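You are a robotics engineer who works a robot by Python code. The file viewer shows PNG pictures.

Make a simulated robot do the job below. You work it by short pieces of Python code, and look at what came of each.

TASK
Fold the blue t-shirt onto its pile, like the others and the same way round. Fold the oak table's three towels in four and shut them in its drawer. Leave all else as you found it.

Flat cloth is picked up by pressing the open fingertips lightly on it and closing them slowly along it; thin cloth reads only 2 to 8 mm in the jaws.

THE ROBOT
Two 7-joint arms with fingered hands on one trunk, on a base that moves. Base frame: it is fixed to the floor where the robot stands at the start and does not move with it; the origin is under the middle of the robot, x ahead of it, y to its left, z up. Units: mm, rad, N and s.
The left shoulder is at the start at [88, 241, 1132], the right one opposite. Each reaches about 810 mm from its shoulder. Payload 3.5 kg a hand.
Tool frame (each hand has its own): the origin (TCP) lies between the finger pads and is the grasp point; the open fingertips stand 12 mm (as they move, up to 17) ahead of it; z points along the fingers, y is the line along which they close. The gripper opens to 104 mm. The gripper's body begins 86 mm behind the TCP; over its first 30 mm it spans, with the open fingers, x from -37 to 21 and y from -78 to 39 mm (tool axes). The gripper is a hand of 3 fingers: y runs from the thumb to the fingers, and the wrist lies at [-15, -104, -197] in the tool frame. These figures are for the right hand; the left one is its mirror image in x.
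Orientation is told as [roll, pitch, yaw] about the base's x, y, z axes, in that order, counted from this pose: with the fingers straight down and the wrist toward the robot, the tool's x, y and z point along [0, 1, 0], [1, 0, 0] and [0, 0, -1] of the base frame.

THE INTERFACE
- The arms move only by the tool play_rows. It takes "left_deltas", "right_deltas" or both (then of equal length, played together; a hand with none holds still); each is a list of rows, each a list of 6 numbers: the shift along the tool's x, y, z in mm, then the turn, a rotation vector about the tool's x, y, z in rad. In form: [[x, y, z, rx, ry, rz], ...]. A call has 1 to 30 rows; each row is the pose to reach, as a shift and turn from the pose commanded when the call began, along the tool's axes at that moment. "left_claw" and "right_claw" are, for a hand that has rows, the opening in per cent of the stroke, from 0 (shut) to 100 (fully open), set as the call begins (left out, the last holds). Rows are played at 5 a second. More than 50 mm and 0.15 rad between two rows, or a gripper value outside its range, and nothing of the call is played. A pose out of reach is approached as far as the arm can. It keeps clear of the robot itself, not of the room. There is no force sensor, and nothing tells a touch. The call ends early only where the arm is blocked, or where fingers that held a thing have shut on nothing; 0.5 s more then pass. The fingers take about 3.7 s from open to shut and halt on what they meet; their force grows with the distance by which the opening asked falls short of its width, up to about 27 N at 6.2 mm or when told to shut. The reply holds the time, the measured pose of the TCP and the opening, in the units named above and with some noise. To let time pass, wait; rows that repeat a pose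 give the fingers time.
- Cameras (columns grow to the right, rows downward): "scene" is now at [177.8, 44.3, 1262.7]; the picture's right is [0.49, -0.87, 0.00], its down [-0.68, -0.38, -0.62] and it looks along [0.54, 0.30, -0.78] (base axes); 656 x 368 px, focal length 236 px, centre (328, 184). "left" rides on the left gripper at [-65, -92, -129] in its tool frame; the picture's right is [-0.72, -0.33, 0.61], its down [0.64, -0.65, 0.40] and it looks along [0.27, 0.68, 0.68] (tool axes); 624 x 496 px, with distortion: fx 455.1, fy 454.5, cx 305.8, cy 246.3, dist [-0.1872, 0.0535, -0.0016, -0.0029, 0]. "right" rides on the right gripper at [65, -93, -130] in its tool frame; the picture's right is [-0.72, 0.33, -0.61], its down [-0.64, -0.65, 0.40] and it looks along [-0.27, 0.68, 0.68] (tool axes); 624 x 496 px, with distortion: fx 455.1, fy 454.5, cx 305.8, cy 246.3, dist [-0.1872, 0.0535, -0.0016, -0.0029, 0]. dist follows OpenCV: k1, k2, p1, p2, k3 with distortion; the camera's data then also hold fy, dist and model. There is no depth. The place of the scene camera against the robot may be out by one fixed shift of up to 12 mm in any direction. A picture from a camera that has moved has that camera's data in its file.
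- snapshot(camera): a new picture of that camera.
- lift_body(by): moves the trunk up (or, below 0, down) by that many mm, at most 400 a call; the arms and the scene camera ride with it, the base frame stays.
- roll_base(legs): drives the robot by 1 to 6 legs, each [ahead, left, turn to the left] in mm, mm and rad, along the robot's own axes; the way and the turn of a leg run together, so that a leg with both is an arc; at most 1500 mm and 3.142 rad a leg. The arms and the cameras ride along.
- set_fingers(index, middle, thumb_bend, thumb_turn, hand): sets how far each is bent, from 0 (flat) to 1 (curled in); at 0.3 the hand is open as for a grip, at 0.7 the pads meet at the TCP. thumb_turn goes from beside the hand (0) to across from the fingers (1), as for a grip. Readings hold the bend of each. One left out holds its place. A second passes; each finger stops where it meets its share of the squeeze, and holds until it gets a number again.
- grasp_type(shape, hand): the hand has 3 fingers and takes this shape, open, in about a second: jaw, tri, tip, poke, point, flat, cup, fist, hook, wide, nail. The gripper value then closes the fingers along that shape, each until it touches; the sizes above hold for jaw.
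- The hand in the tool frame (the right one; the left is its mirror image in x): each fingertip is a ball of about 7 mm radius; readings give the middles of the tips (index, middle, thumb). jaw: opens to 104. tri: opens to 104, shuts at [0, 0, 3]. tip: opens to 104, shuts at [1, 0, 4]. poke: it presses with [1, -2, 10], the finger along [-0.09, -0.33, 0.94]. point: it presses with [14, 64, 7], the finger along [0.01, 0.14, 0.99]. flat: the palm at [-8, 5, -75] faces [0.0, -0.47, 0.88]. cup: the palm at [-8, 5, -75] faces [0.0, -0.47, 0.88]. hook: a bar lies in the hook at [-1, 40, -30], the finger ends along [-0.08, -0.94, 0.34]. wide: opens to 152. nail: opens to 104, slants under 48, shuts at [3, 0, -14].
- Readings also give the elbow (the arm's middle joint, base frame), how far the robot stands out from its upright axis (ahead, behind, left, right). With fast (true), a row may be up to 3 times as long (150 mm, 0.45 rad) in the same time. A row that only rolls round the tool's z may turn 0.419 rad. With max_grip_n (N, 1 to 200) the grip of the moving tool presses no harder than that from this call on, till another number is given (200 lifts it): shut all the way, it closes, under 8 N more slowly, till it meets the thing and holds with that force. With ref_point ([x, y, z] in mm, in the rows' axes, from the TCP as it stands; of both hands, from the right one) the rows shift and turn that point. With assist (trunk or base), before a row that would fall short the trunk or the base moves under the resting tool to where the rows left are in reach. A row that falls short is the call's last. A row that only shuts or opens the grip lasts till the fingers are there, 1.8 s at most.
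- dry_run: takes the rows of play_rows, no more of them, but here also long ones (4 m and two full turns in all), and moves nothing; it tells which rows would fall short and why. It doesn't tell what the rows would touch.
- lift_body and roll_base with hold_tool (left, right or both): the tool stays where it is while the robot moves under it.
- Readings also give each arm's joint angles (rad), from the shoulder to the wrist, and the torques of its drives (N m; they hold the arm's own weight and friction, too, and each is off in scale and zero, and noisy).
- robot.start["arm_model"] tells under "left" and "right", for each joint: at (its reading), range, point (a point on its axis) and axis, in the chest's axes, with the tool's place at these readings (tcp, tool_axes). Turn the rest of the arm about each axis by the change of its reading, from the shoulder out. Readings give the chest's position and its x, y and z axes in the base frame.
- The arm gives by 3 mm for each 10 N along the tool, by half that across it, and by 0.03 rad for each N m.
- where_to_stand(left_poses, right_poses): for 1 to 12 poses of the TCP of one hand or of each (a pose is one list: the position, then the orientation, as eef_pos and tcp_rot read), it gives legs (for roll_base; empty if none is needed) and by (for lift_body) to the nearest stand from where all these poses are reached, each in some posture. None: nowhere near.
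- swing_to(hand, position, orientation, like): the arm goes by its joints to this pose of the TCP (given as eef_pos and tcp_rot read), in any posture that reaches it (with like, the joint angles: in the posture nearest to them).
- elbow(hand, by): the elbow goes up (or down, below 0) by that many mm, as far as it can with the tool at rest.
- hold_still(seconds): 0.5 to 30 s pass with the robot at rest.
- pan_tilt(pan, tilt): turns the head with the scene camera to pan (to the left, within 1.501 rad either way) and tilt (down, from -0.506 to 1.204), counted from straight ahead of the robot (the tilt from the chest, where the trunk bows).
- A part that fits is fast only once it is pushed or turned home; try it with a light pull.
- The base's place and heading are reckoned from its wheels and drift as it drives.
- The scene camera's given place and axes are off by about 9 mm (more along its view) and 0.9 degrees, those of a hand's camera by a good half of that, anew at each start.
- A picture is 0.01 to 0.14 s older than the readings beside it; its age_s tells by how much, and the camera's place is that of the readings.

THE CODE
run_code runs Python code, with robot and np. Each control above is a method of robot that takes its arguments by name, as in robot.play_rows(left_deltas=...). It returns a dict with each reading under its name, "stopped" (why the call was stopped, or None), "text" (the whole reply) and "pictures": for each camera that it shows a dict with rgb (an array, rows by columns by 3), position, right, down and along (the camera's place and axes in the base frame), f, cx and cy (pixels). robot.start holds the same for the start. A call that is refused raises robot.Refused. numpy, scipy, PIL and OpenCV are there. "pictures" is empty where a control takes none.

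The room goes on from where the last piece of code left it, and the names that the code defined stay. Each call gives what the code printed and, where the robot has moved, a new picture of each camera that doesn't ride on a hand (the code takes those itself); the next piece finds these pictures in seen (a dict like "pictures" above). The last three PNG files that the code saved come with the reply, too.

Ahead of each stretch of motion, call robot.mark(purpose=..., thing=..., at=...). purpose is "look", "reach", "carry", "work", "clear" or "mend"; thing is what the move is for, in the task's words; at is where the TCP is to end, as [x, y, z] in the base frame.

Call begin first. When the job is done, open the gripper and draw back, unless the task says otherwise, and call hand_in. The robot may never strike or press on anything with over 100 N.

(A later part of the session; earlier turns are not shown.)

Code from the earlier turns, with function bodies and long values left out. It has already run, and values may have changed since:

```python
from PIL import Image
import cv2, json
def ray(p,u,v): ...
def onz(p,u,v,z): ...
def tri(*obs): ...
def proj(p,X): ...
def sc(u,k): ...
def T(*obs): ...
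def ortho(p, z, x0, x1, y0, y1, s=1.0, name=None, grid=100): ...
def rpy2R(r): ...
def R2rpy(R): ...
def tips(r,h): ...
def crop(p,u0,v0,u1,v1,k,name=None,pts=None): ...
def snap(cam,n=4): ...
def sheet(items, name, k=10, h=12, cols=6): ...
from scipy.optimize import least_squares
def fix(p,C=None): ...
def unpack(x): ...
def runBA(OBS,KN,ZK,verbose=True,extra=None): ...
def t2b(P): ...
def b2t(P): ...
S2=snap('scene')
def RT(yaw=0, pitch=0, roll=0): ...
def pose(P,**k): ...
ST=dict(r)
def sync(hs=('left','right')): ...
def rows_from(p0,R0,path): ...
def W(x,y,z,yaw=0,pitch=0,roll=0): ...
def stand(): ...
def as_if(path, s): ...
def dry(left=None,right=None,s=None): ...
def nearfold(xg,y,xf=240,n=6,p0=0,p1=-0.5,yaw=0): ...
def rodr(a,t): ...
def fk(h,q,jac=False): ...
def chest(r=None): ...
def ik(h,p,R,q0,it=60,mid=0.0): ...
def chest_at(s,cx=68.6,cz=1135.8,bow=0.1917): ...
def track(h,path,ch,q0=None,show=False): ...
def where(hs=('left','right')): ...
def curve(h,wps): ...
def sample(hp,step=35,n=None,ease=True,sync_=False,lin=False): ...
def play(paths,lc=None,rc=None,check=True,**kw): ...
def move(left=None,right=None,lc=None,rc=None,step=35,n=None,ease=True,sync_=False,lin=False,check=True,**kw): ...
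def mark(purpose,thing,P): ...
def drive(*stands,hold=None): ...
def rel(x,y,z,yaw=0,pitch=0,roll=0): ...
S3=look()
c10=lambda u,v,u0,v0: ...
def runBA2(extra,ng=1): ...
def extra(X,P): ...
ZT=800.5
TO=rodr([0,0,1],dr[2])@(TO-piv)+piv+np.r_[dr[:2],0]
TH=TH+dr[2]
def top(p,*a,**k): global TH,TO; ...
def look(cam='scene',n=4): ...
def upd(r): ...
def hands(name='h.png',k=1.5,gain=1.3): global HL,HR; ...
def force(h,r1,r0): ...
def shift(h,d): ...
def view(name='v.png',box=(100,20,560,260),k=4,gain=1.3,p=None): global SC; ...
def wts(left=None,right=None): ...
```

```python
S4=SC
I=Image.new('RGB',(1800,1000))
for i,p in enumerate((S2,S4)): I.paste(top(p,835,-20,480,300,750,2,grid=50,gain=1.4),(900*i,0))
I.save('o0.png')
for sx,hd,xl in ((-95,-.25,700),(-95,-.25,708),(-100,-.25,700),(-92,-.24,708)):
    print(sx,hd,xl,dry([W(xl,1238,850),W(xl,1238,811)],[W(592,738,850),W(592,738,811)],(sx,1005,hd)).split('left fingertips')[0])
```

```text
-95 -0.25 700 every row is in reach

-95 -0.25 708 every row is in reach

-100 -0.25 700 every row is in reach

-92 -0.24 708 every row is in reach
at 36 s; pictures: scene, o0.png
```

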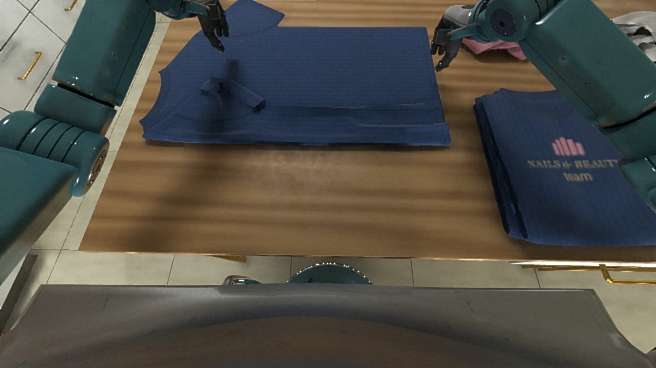

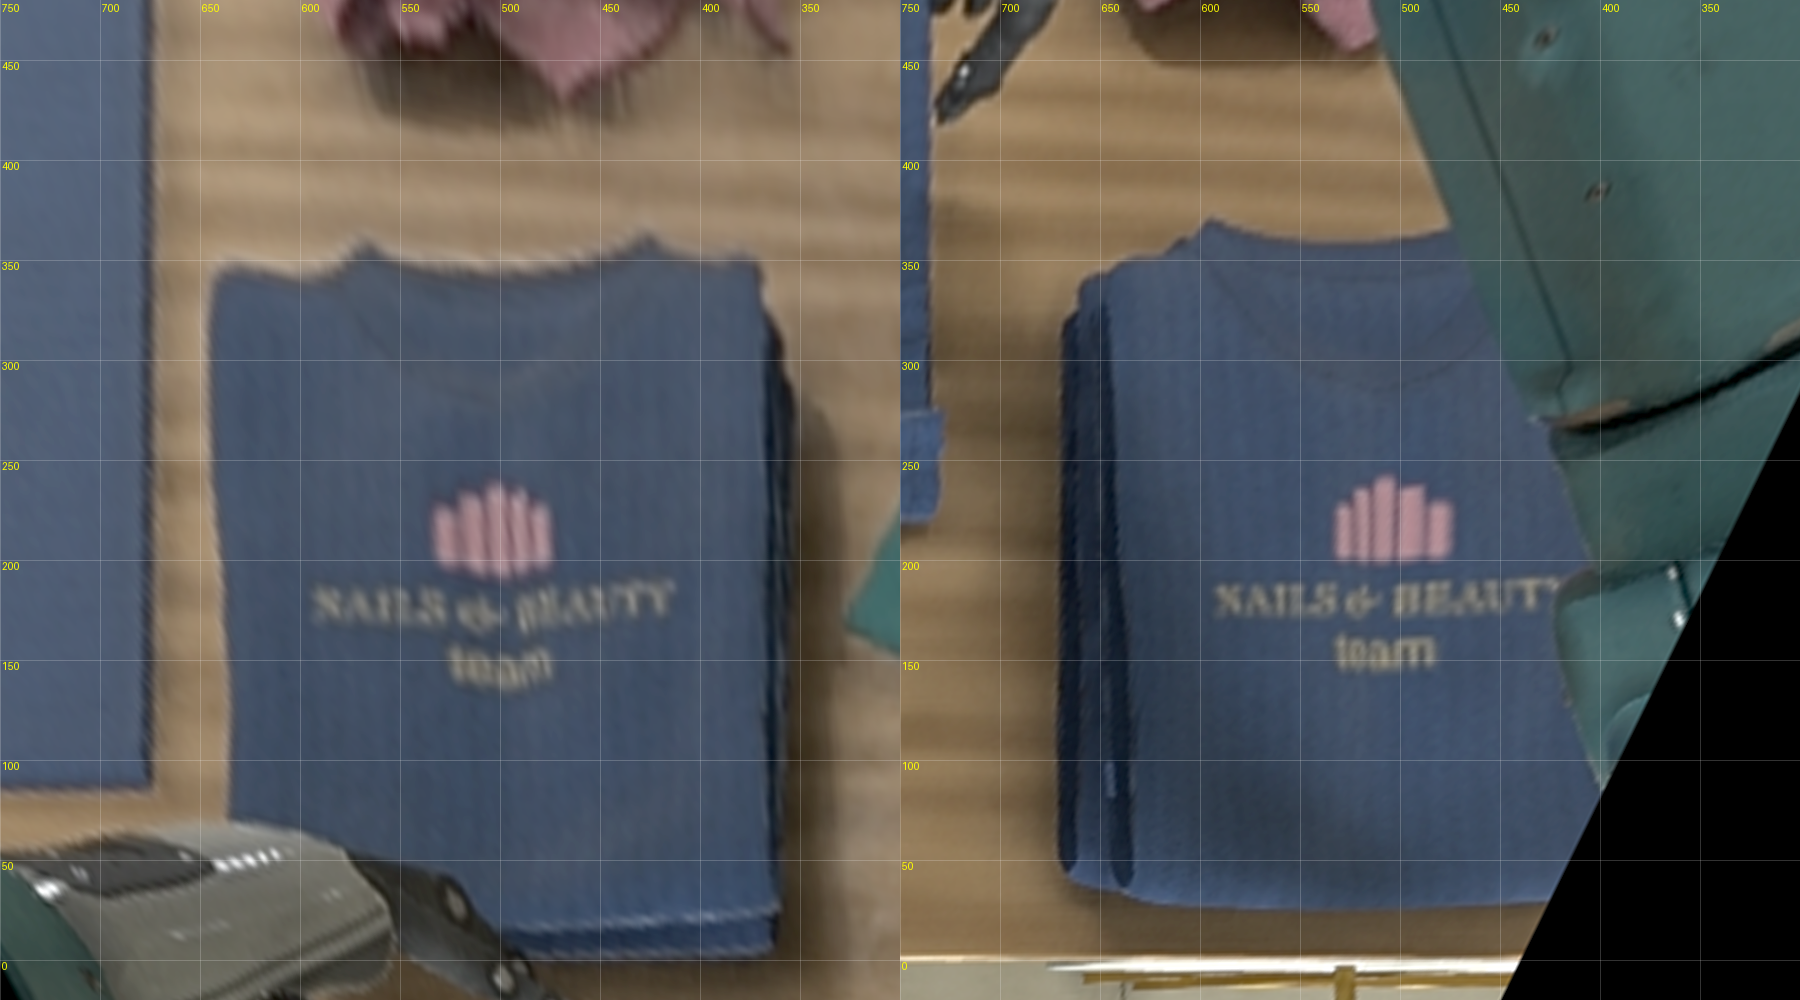

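```python
mark('reach','blue t-shirt',[705,1238,812])
drive((-100,1005,-.25),hold='both');where();print(ST['chest position'],ST['stands out'])
view(box=(0,0,656,368),k=3);top(SC,803,-50,800,650,1500,1.3,'o1.png',grid=50,gain=1.3)
```

```text
stand [ -99.527 1014.218   -0.27 ]
left tcp [ 498.3 1225.8  860.5] err [  6.3 -12.2   0.5] rot err [-0.003 -0.003  0.025] gap 29.2 tipz [859.7 858.3 854.5] q [ 0.47  0.98 -0.27  2.1   0.54 -1.38  0.82]
right tcp [420.4 727.6 865.1] err [ -4.6 -10.4   0.1] rot err [-0.003 -0.002  0.021] gap 29.2 tipz [862.5 863.6 860.4] q [ 1.08  0.61 -0.96  1.88  0.57 -1.32  0.76]
[345.5, 935.9, 1135.9] [640.0, 240.0, 560.0, 470.0]
at 39 s; pictures: scene, v.png, o1.png
```

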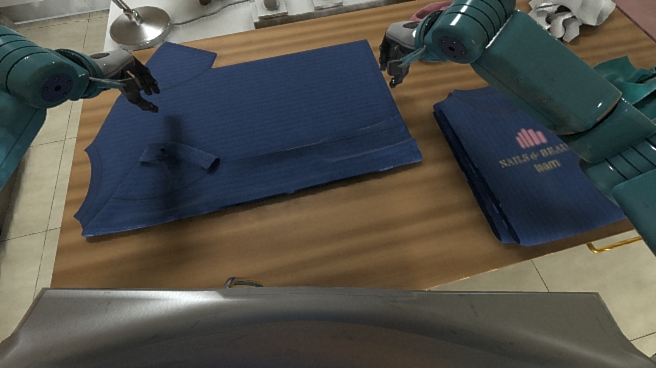

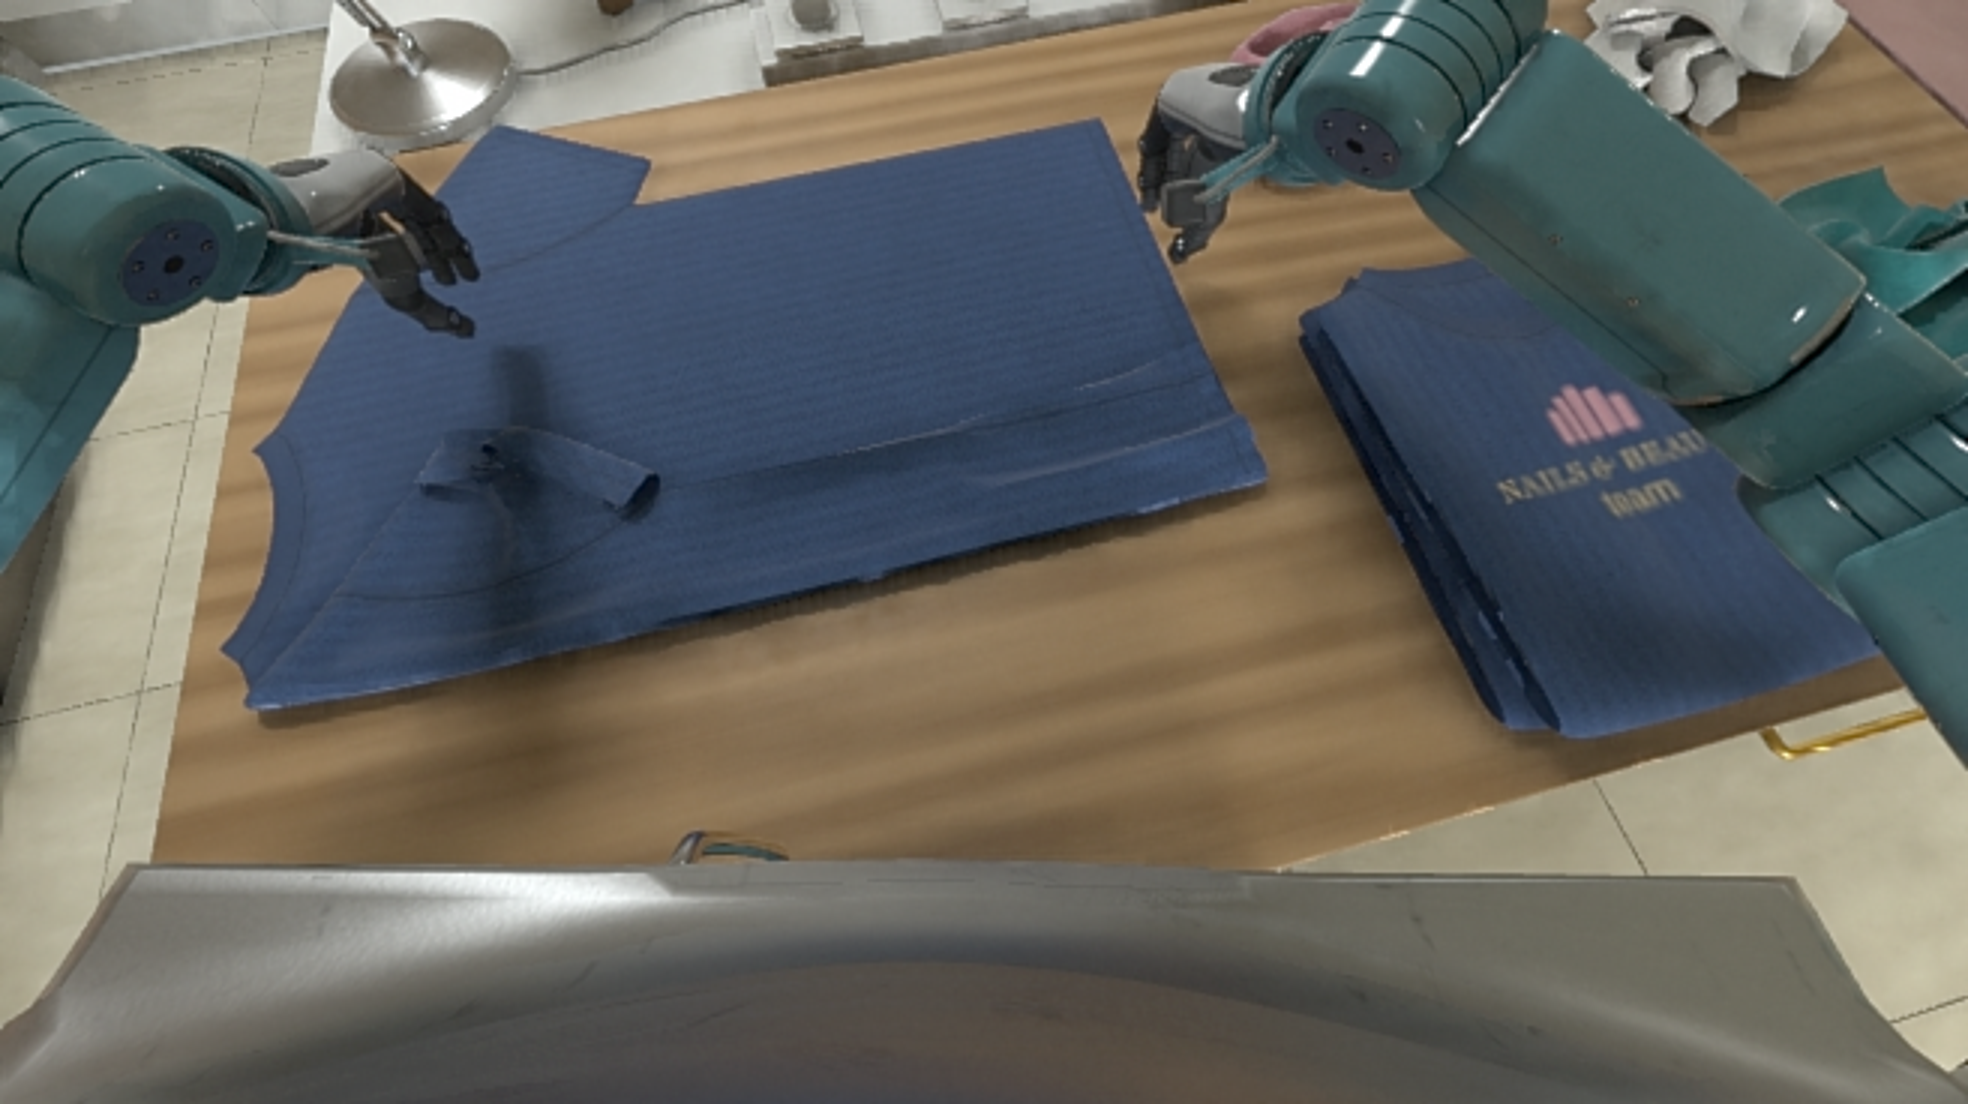

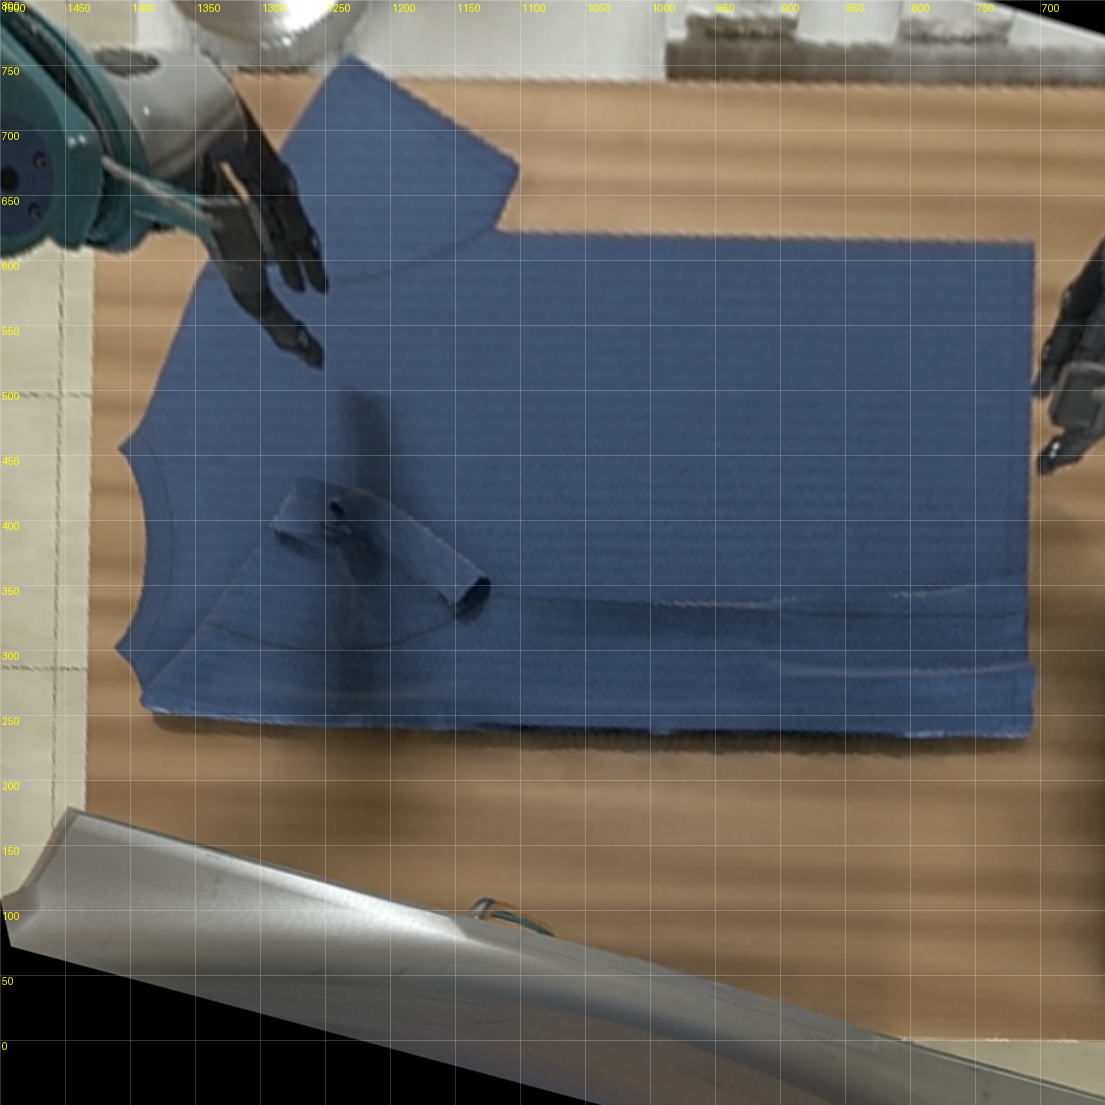

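```python
XF,YL,XN,YR=741.,1440.,5.,-13.
def woodness(rgb):
    a=rgb.astype(np.float32)+1;R,G,B=a[...,0],a[...,1],a[...,2]
    return np.clip((G-B)/(G+B)*4,0,1)*np.clip((R-G)/(R+G)*12,0,1)
def register(p,apply=True,rng=30):
    global TH,TO
    f=fix(p);wd=cv2.GaussianBlur(woodness(p['rgb']),(0,0),.5);cam=b2t(f['position']);S=[]
    ed=[((XF,y),(1,0),ZT) for y in range(20,1420,20)]+[((x,YL),(0,1),ZT) for x in range(30,720,20)]+[((XN,y),(-1,0),ZT if cam[0]>XN else ZT-22) for y in range(20,1420,20)]+[((x,YR),(0,-1),ZT) for x in range(30,720,20)]
    t=np.arange(-rng,rng+.1,1.)
    for (x,y),n,z in ed:
        uv=proj(f,t2b(np.c_[x+t*n[0],y+t*n[1],np.full_like(t,z)]))
        if np.isnan(uv).any() or uv.min()<1 or uv[:,0].max()>654 or uv[:,1].max()>366: continue
        w=cv2.remap(wd,uv[None,:,0].astype(np.float32),uv[None,:,1].astype(np.float32),cv2.INTER_LINEAR)[0]
        a,b=w[:8].mean(),w[-8:].mean()
        if a<.35 or b>a*.45: continue
        S.append((x,y,n[0],n[1],t[0]-.5+np.clip((w-b)/(a*.9-b),0,1).sum()))
    S=np.array(S)
    def res(q): return np.r_[(q[0]-q[2]*(S[:,1]-cam[1]))*S[:,2]+(q[1]+q[2]*(S[:,0]-300))*S[:,3]-S[:,4],q[0]/60,q[1]/60,q[2]/.06]
    s=least_squares(res,[0,0,0],loss='cauchy',f_scale=1.5,x_scale=[1,1,.001]);q=s.x;rr=res(q)[:-3]
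    print('reg',q.round(4),{n:(int(m.sum()),round(float(np.median(rr[m])),1)) for n,m in(('far',S[:,2]>0),('near',S[:,2]<0),('left',S[:,3]>0),('right',S[:,3]<0)) if m.any()})
    if apply:
        c=t2b([300,cam[1],0]);TO=rodr([0,0,1],q[2])@(TO-c)+c+(t2b([q[0],q[1],0])-t2b([0,0,0]));TH+=q[2];p['fr']=(TH,TO.copy())
for p in (S3,S4): register(p,False)
register(SC);register(SC);sync();print(stand())
top(SC,803,200,800,650,1500,2,'o1.png',grid=50,gain=1.3)
```

```text
reg [-1.3771  1.7291 -0.0037] {'far': (46, -4.6), 'near': (48, -0.3), 'left': (29, -0.0)}
reg [-0.1368  2.7233 -0.0013] {'near': (44, -0.1), 'left': (25, 0.1)}
reg [-1.1934 -4.3968 -0.0181] {'far': (27, -5.5), 'near': (14, -0.8), 'left': (22, -0.1), 'right': (5, -3.3)}
reg [-0.0965 -0.1124 -0.0004] {'far': (27, -4.8), 'near': (14, -0.7), 'left': (20, -0.1), 'right': (5, -2.6)}
[ -99.3274 1011.3367   -0.2512]
at 39 s; pictures: o1.png
```

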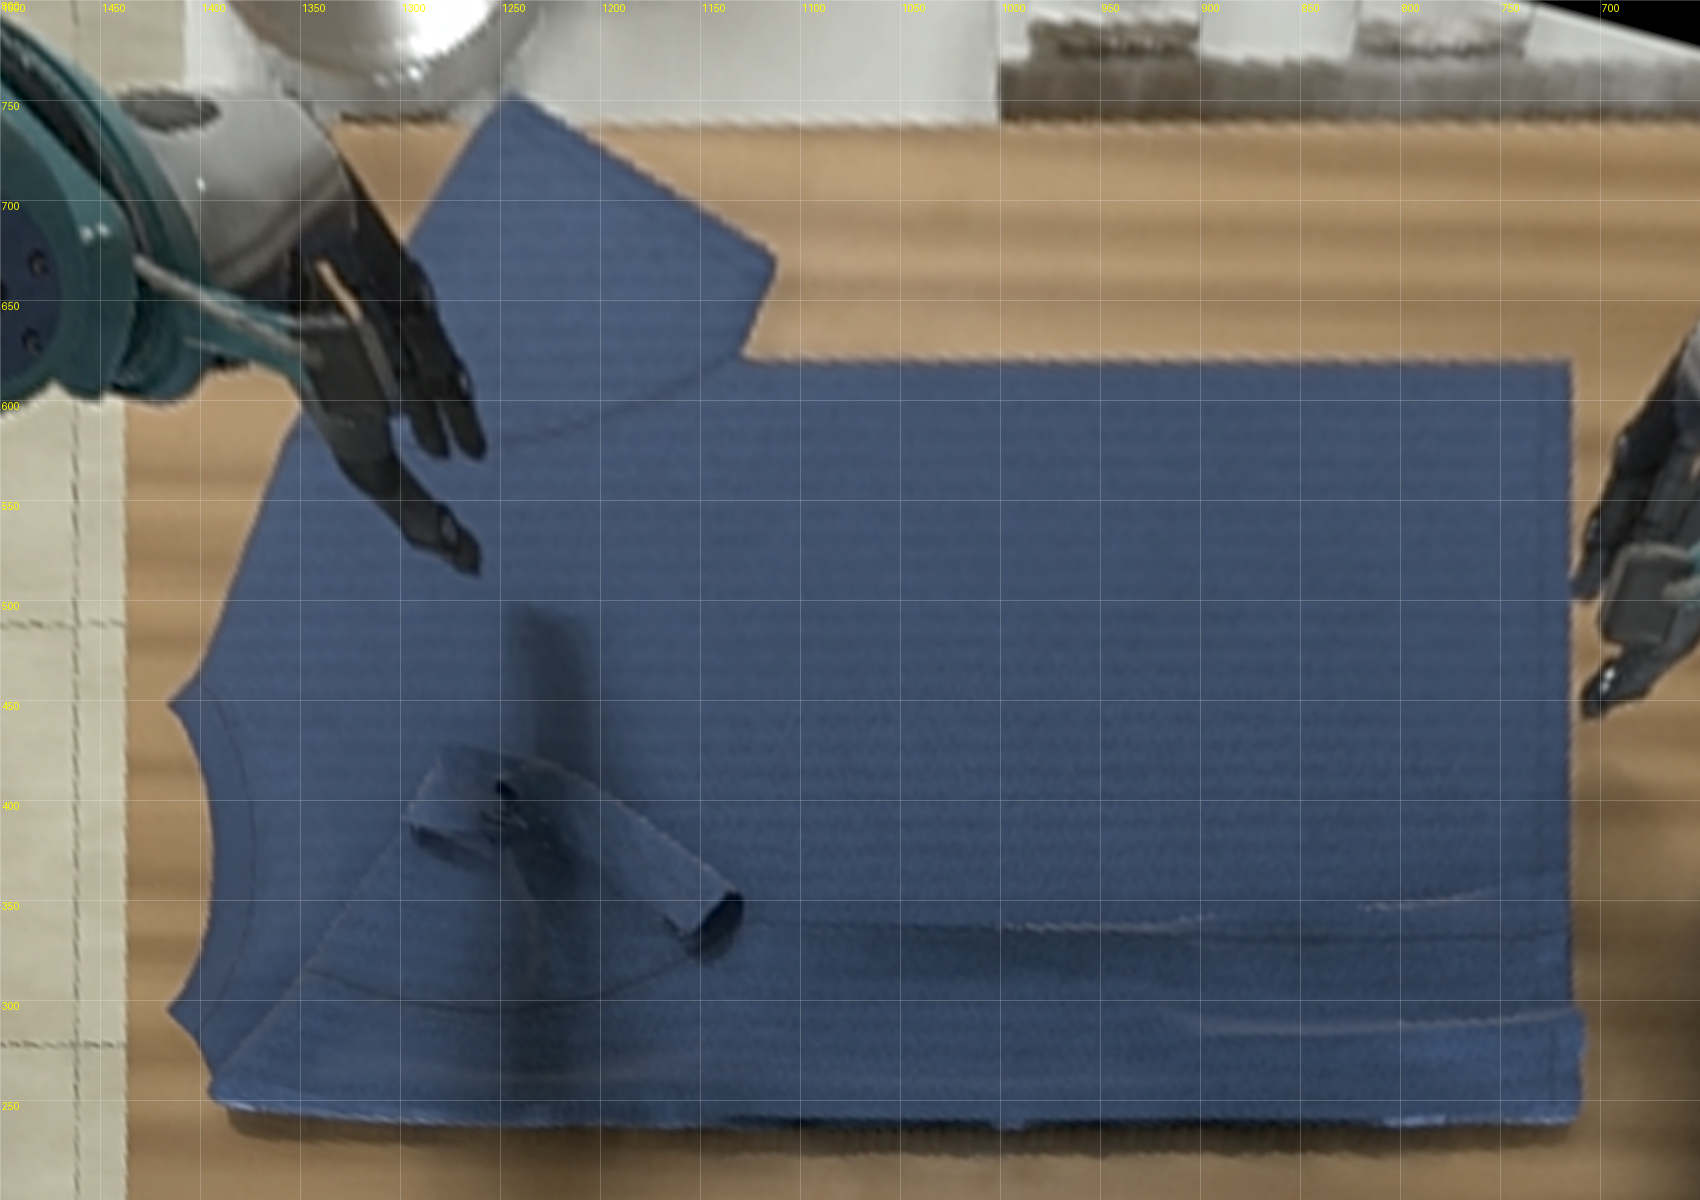

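```python
XF=745.;YR=-16.
move([W(660,1234,850,pitch=.05),W(708,1234,826,pitch=.03)],[W(550,735,850,pitch=.05),W(592,737,826,pitch=.04)],step=30)
base=dict(ST)
move([W(708,1234,812,pitch=.03)],[W(592,737,812,pitch=.04)],n=3,check=False)
where();print([force(h,ST,base).round(1) for h in('left','right')],ST['chest position'])
hands();print(b2t(tips(ST,'left')),b2t(tips(ST,'right')))
```

```text
left tcp [ 707.6 1233.6  813.8] err [-0.4 -0.4  1.8] rot err [-0.001 -0.004  0.004] gap 29.2 tipz [811.4 810.  809.5] q [ 1.25  0.47 -0.5   0.64  0.55 -0.94  0.18]
right tcp [591.4 737.5 814. ] err [-0.6  0.5  2. ] rot err [-0.004  0.002 -0.001] gap 29.6 tipz [810.2 811.2 810.6] q [ 1.37  0.04 -0.96  0.61  0.72 -0.87  0.25]
[array([ 0.5, -1.6, -3. ]), array([ 0.1, -0.7, -3.8])] [344.8, 935.8, 1136.1]
[[ 729.5272 1227.9033  811.4027]
 [ 730.0401 1243.9955  809.9514]
 [ 684.4856 1232.8907  809.4859]] [[613.234  743.6818 810.1671]
 [613.604  727.3801 811.1512]
 [568.7775 736.7417 810.5981]]
at 42 s; pictures: scene, h.png
```

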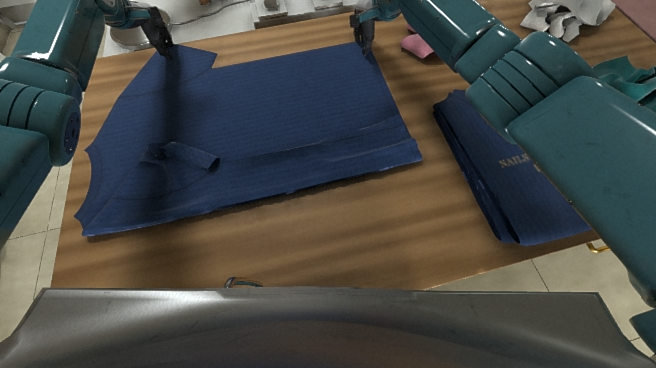

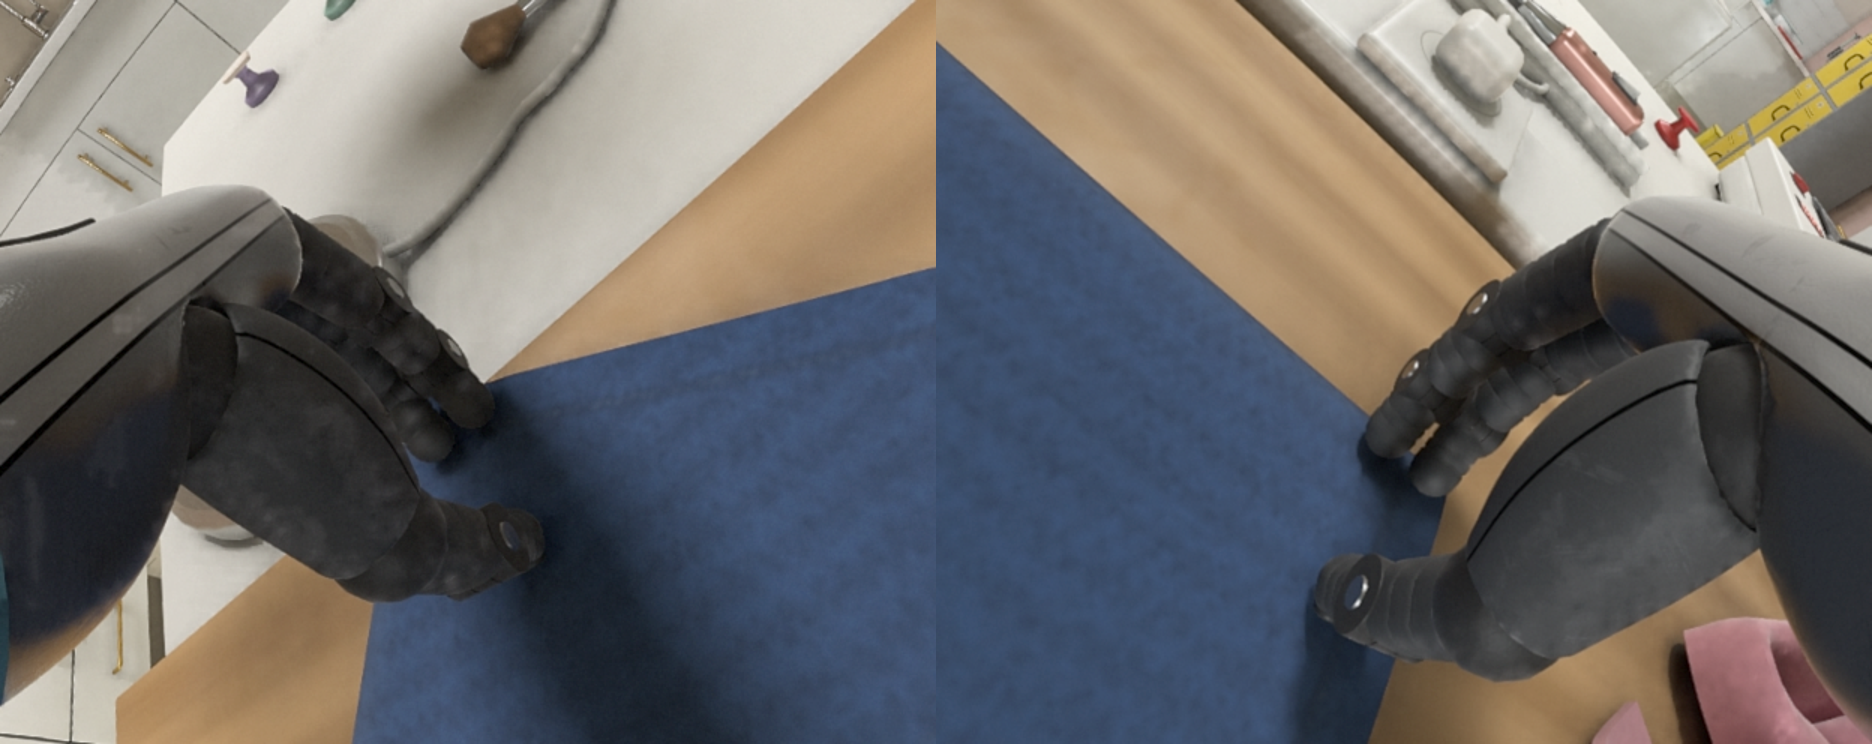

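```python
xs=[2.7,5.4,8.1,10.8,13,13,13]
play({'left':[W(708-d,1234,811.5,pitch=.03) for d in xs],'right':[W(592-d,737,811.5,pitch=.04) for d in xs]},lc=0,rc=0,check=False)
where();print(ST['left_fingertips'],ST['right_fingertips'])
mark('work','blue t-shirt',[560,1234,945])
move([W(690,1234,845,pitch=.03),W(655,1234,897,pitch=.05),W(565,1234,948,pitch=.15)],[W(577,737,824,pitch=.04),W(566,737,841,pitch=.05),W(535,737,858,pitch=.15)],step=22,sync_=True)
where();hands();view(box=(0,0,560,300),k=3)
```

```text
left tcp [ 694.9 1233.4  814.1] err [-0.1 -0.6  2.6] rot err [-0.003 -0.002  0.004] gap 0.0 tipz [809.4 811.  810. ] q [ 1.17  0.51 -0.5   0.81  0.54 -1.    0.25]
right tcp [579.4 737.8 814.8] err [0.4 0.8 3.3] rot err [-0.005  0.002 -0.001] gap 0.0 tipz [811.1 809.1 810.3] q [ 1.32  0.12 -0.97  0.78  0.68 -0.93  0.33]
[[-6.9, 3.6, 4.8], [10.0, -0.3, 3.1], [-0.5, -8.0, 3.8]] [[6.3, 2.6, 3.8], [-10.2, 4.5, 5.9], [0.0, -11.5, 4.0]]
left tcp [ 565.3 1233.6  948.5] err [ 0.3 -0.4  0.5] rot err [-0.     0.003  0.001] gap 0.0 tipz [944.3 944.9 943.5] q [ 0.86  0.88 -0.33  1.88  0.61 -1.5   0.64]
right tcp [535.3 736.7 857.5] err [ 0.3 -0.3 -0.5] rot err [ 0.007 -0.002  0.002] gap 0.0 tipz [852.9 853.5 851.7] q [ 1.22  0.36 -0.99  1.34  0.58 -1.09  0.58]
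at 48 s; pictures: scene, h.png, v.png
```

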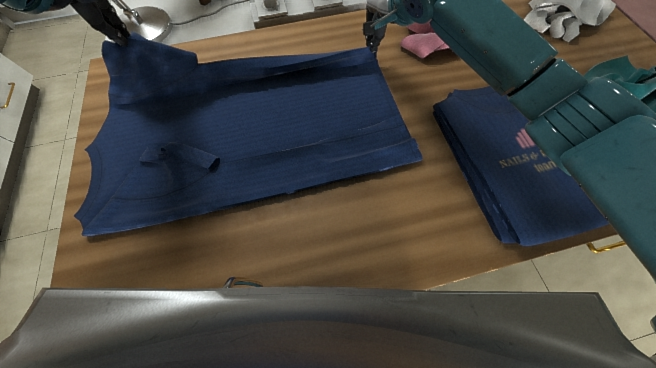

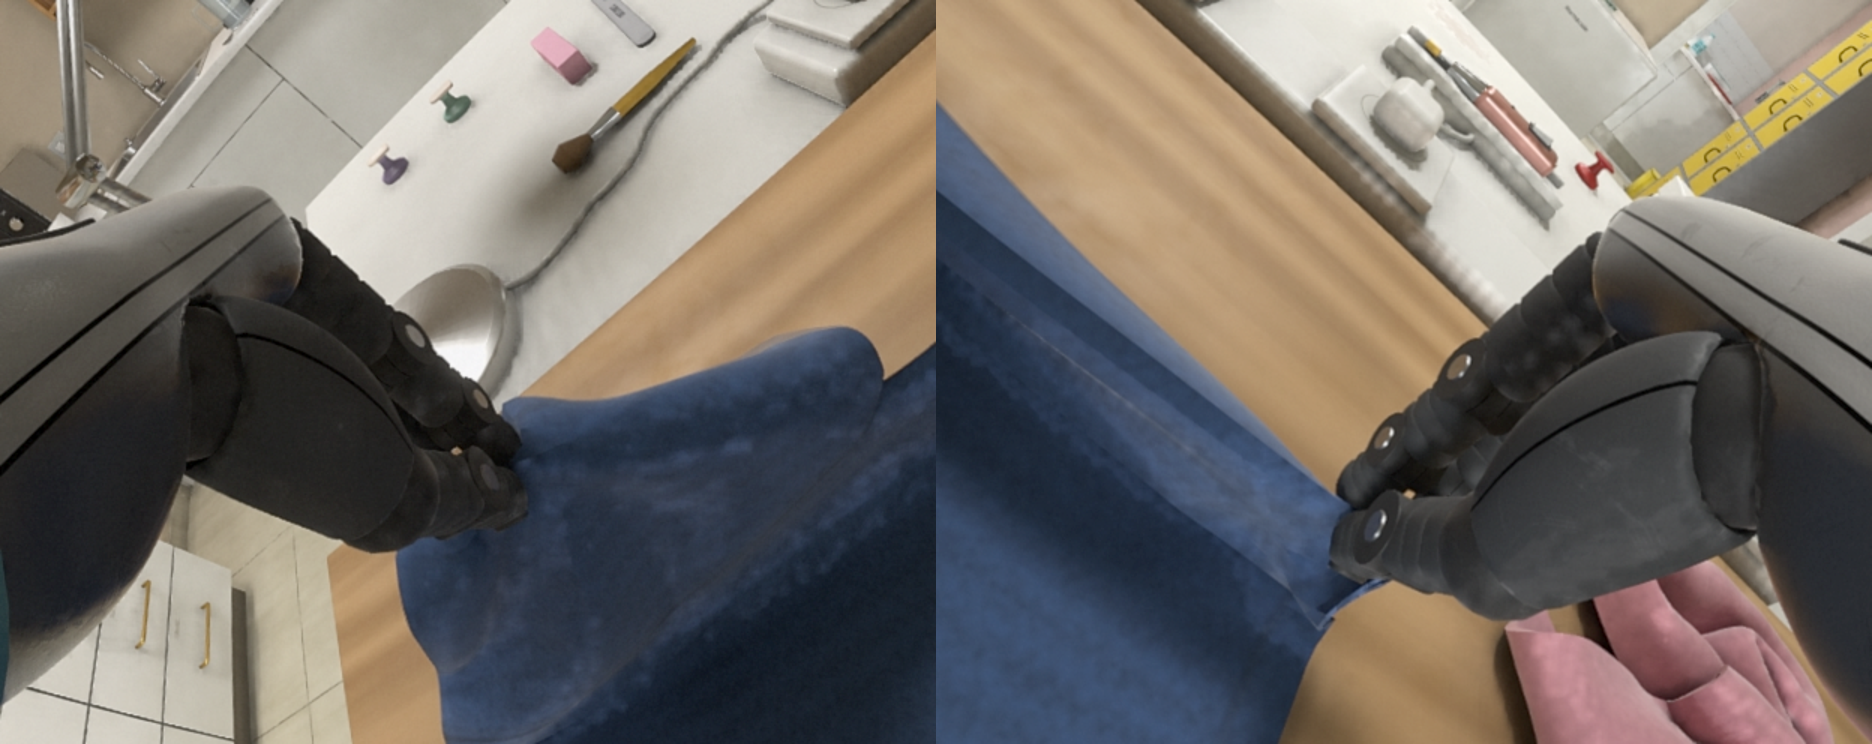

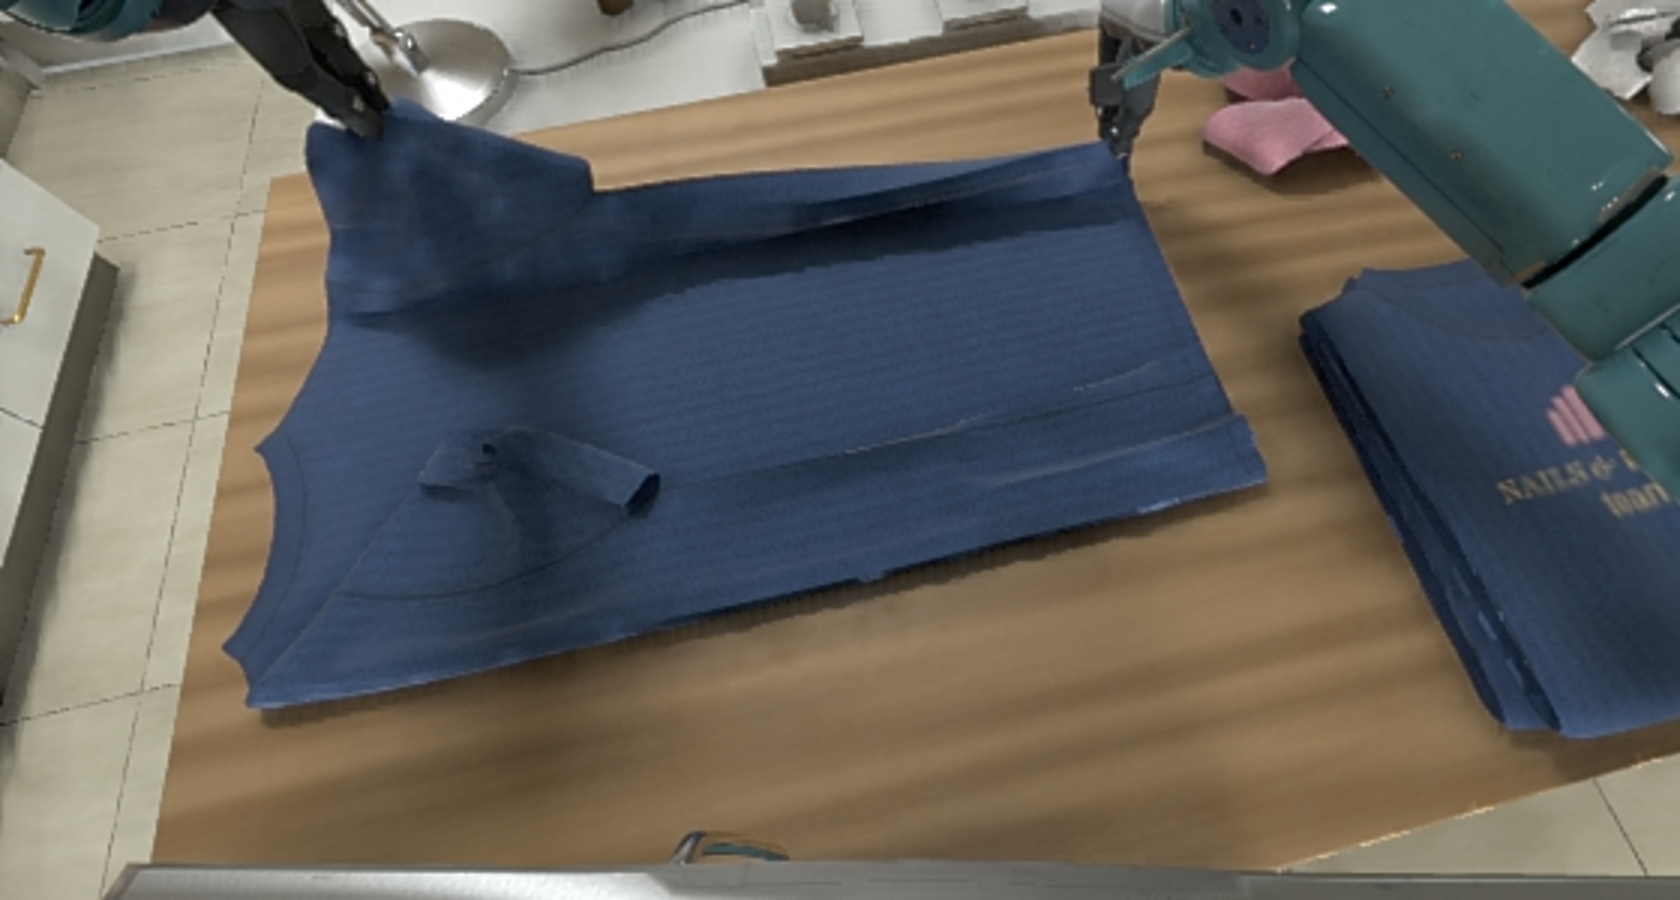

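```python
mark('work','blue t-shirt',[345,1234,830])
s=stand();drive((s[0]-100,s[1],s[2]));where()
move([W(395,1234,905,pitch=.4),W(347,1234,832,pitch=.7)],[W(420,737,845,pitch=.4),W(408,737,824,pitch=.7)],step=20,sync_=True);where()
view(box=(0,0,560,300),k=3);register(SC);top(SC,806,200,800,650,1500,2,'o1.png',grid=50,gain=1.3);hands()
```

```text
stand [-199.423 1008.037   -0.252]
left tcp [ 468.  1233.5  947.8] err [0. 0. 0.] rot err [0. 0. 0.] gap 0.0 tipz [943.6 944.2 942.8] q [ 0.86  0.88 -0.33  1.88  0.61 -1.5   0.64]
right tcp [437.1 736.7 857.7] err [0. 0. 0.] rot err [0. 0. 0.] gap 0.0 tipz [854.1 855.2 851.9] q [ 1.22  0.36 -0.99  1.35  0.57 -1.09  0.58]
left tcp [ 347.  1233.5  832.7] err [-0.  -0.5  0.7] rot err [ 0.002 -0.001  0.001] gap 0.0 tipz [831.3 829.6 824.6] q [-0.26  0.71 -0.07  2.29 -0.56 -0.81  1.2 ]
right tcp [407.2 737.7 824.3] err [-0.8  0.7  0.3] rot err [-0.002  0.     0.003] gap 0.0 tipz [823.2 821.8 814. ] q [ 0.71  0.45 -0.82  1.64 -0.3  -0.6   1.01]
reg [-2.6666 -0.5372  0.0067] {'far': (20, 0.4), 'near': (43, 0.7), 'left': (23, 0.0), 'right': (6, -0.3)}
at 53 s; pictures: scene, v.png, o1.png, h.png
```

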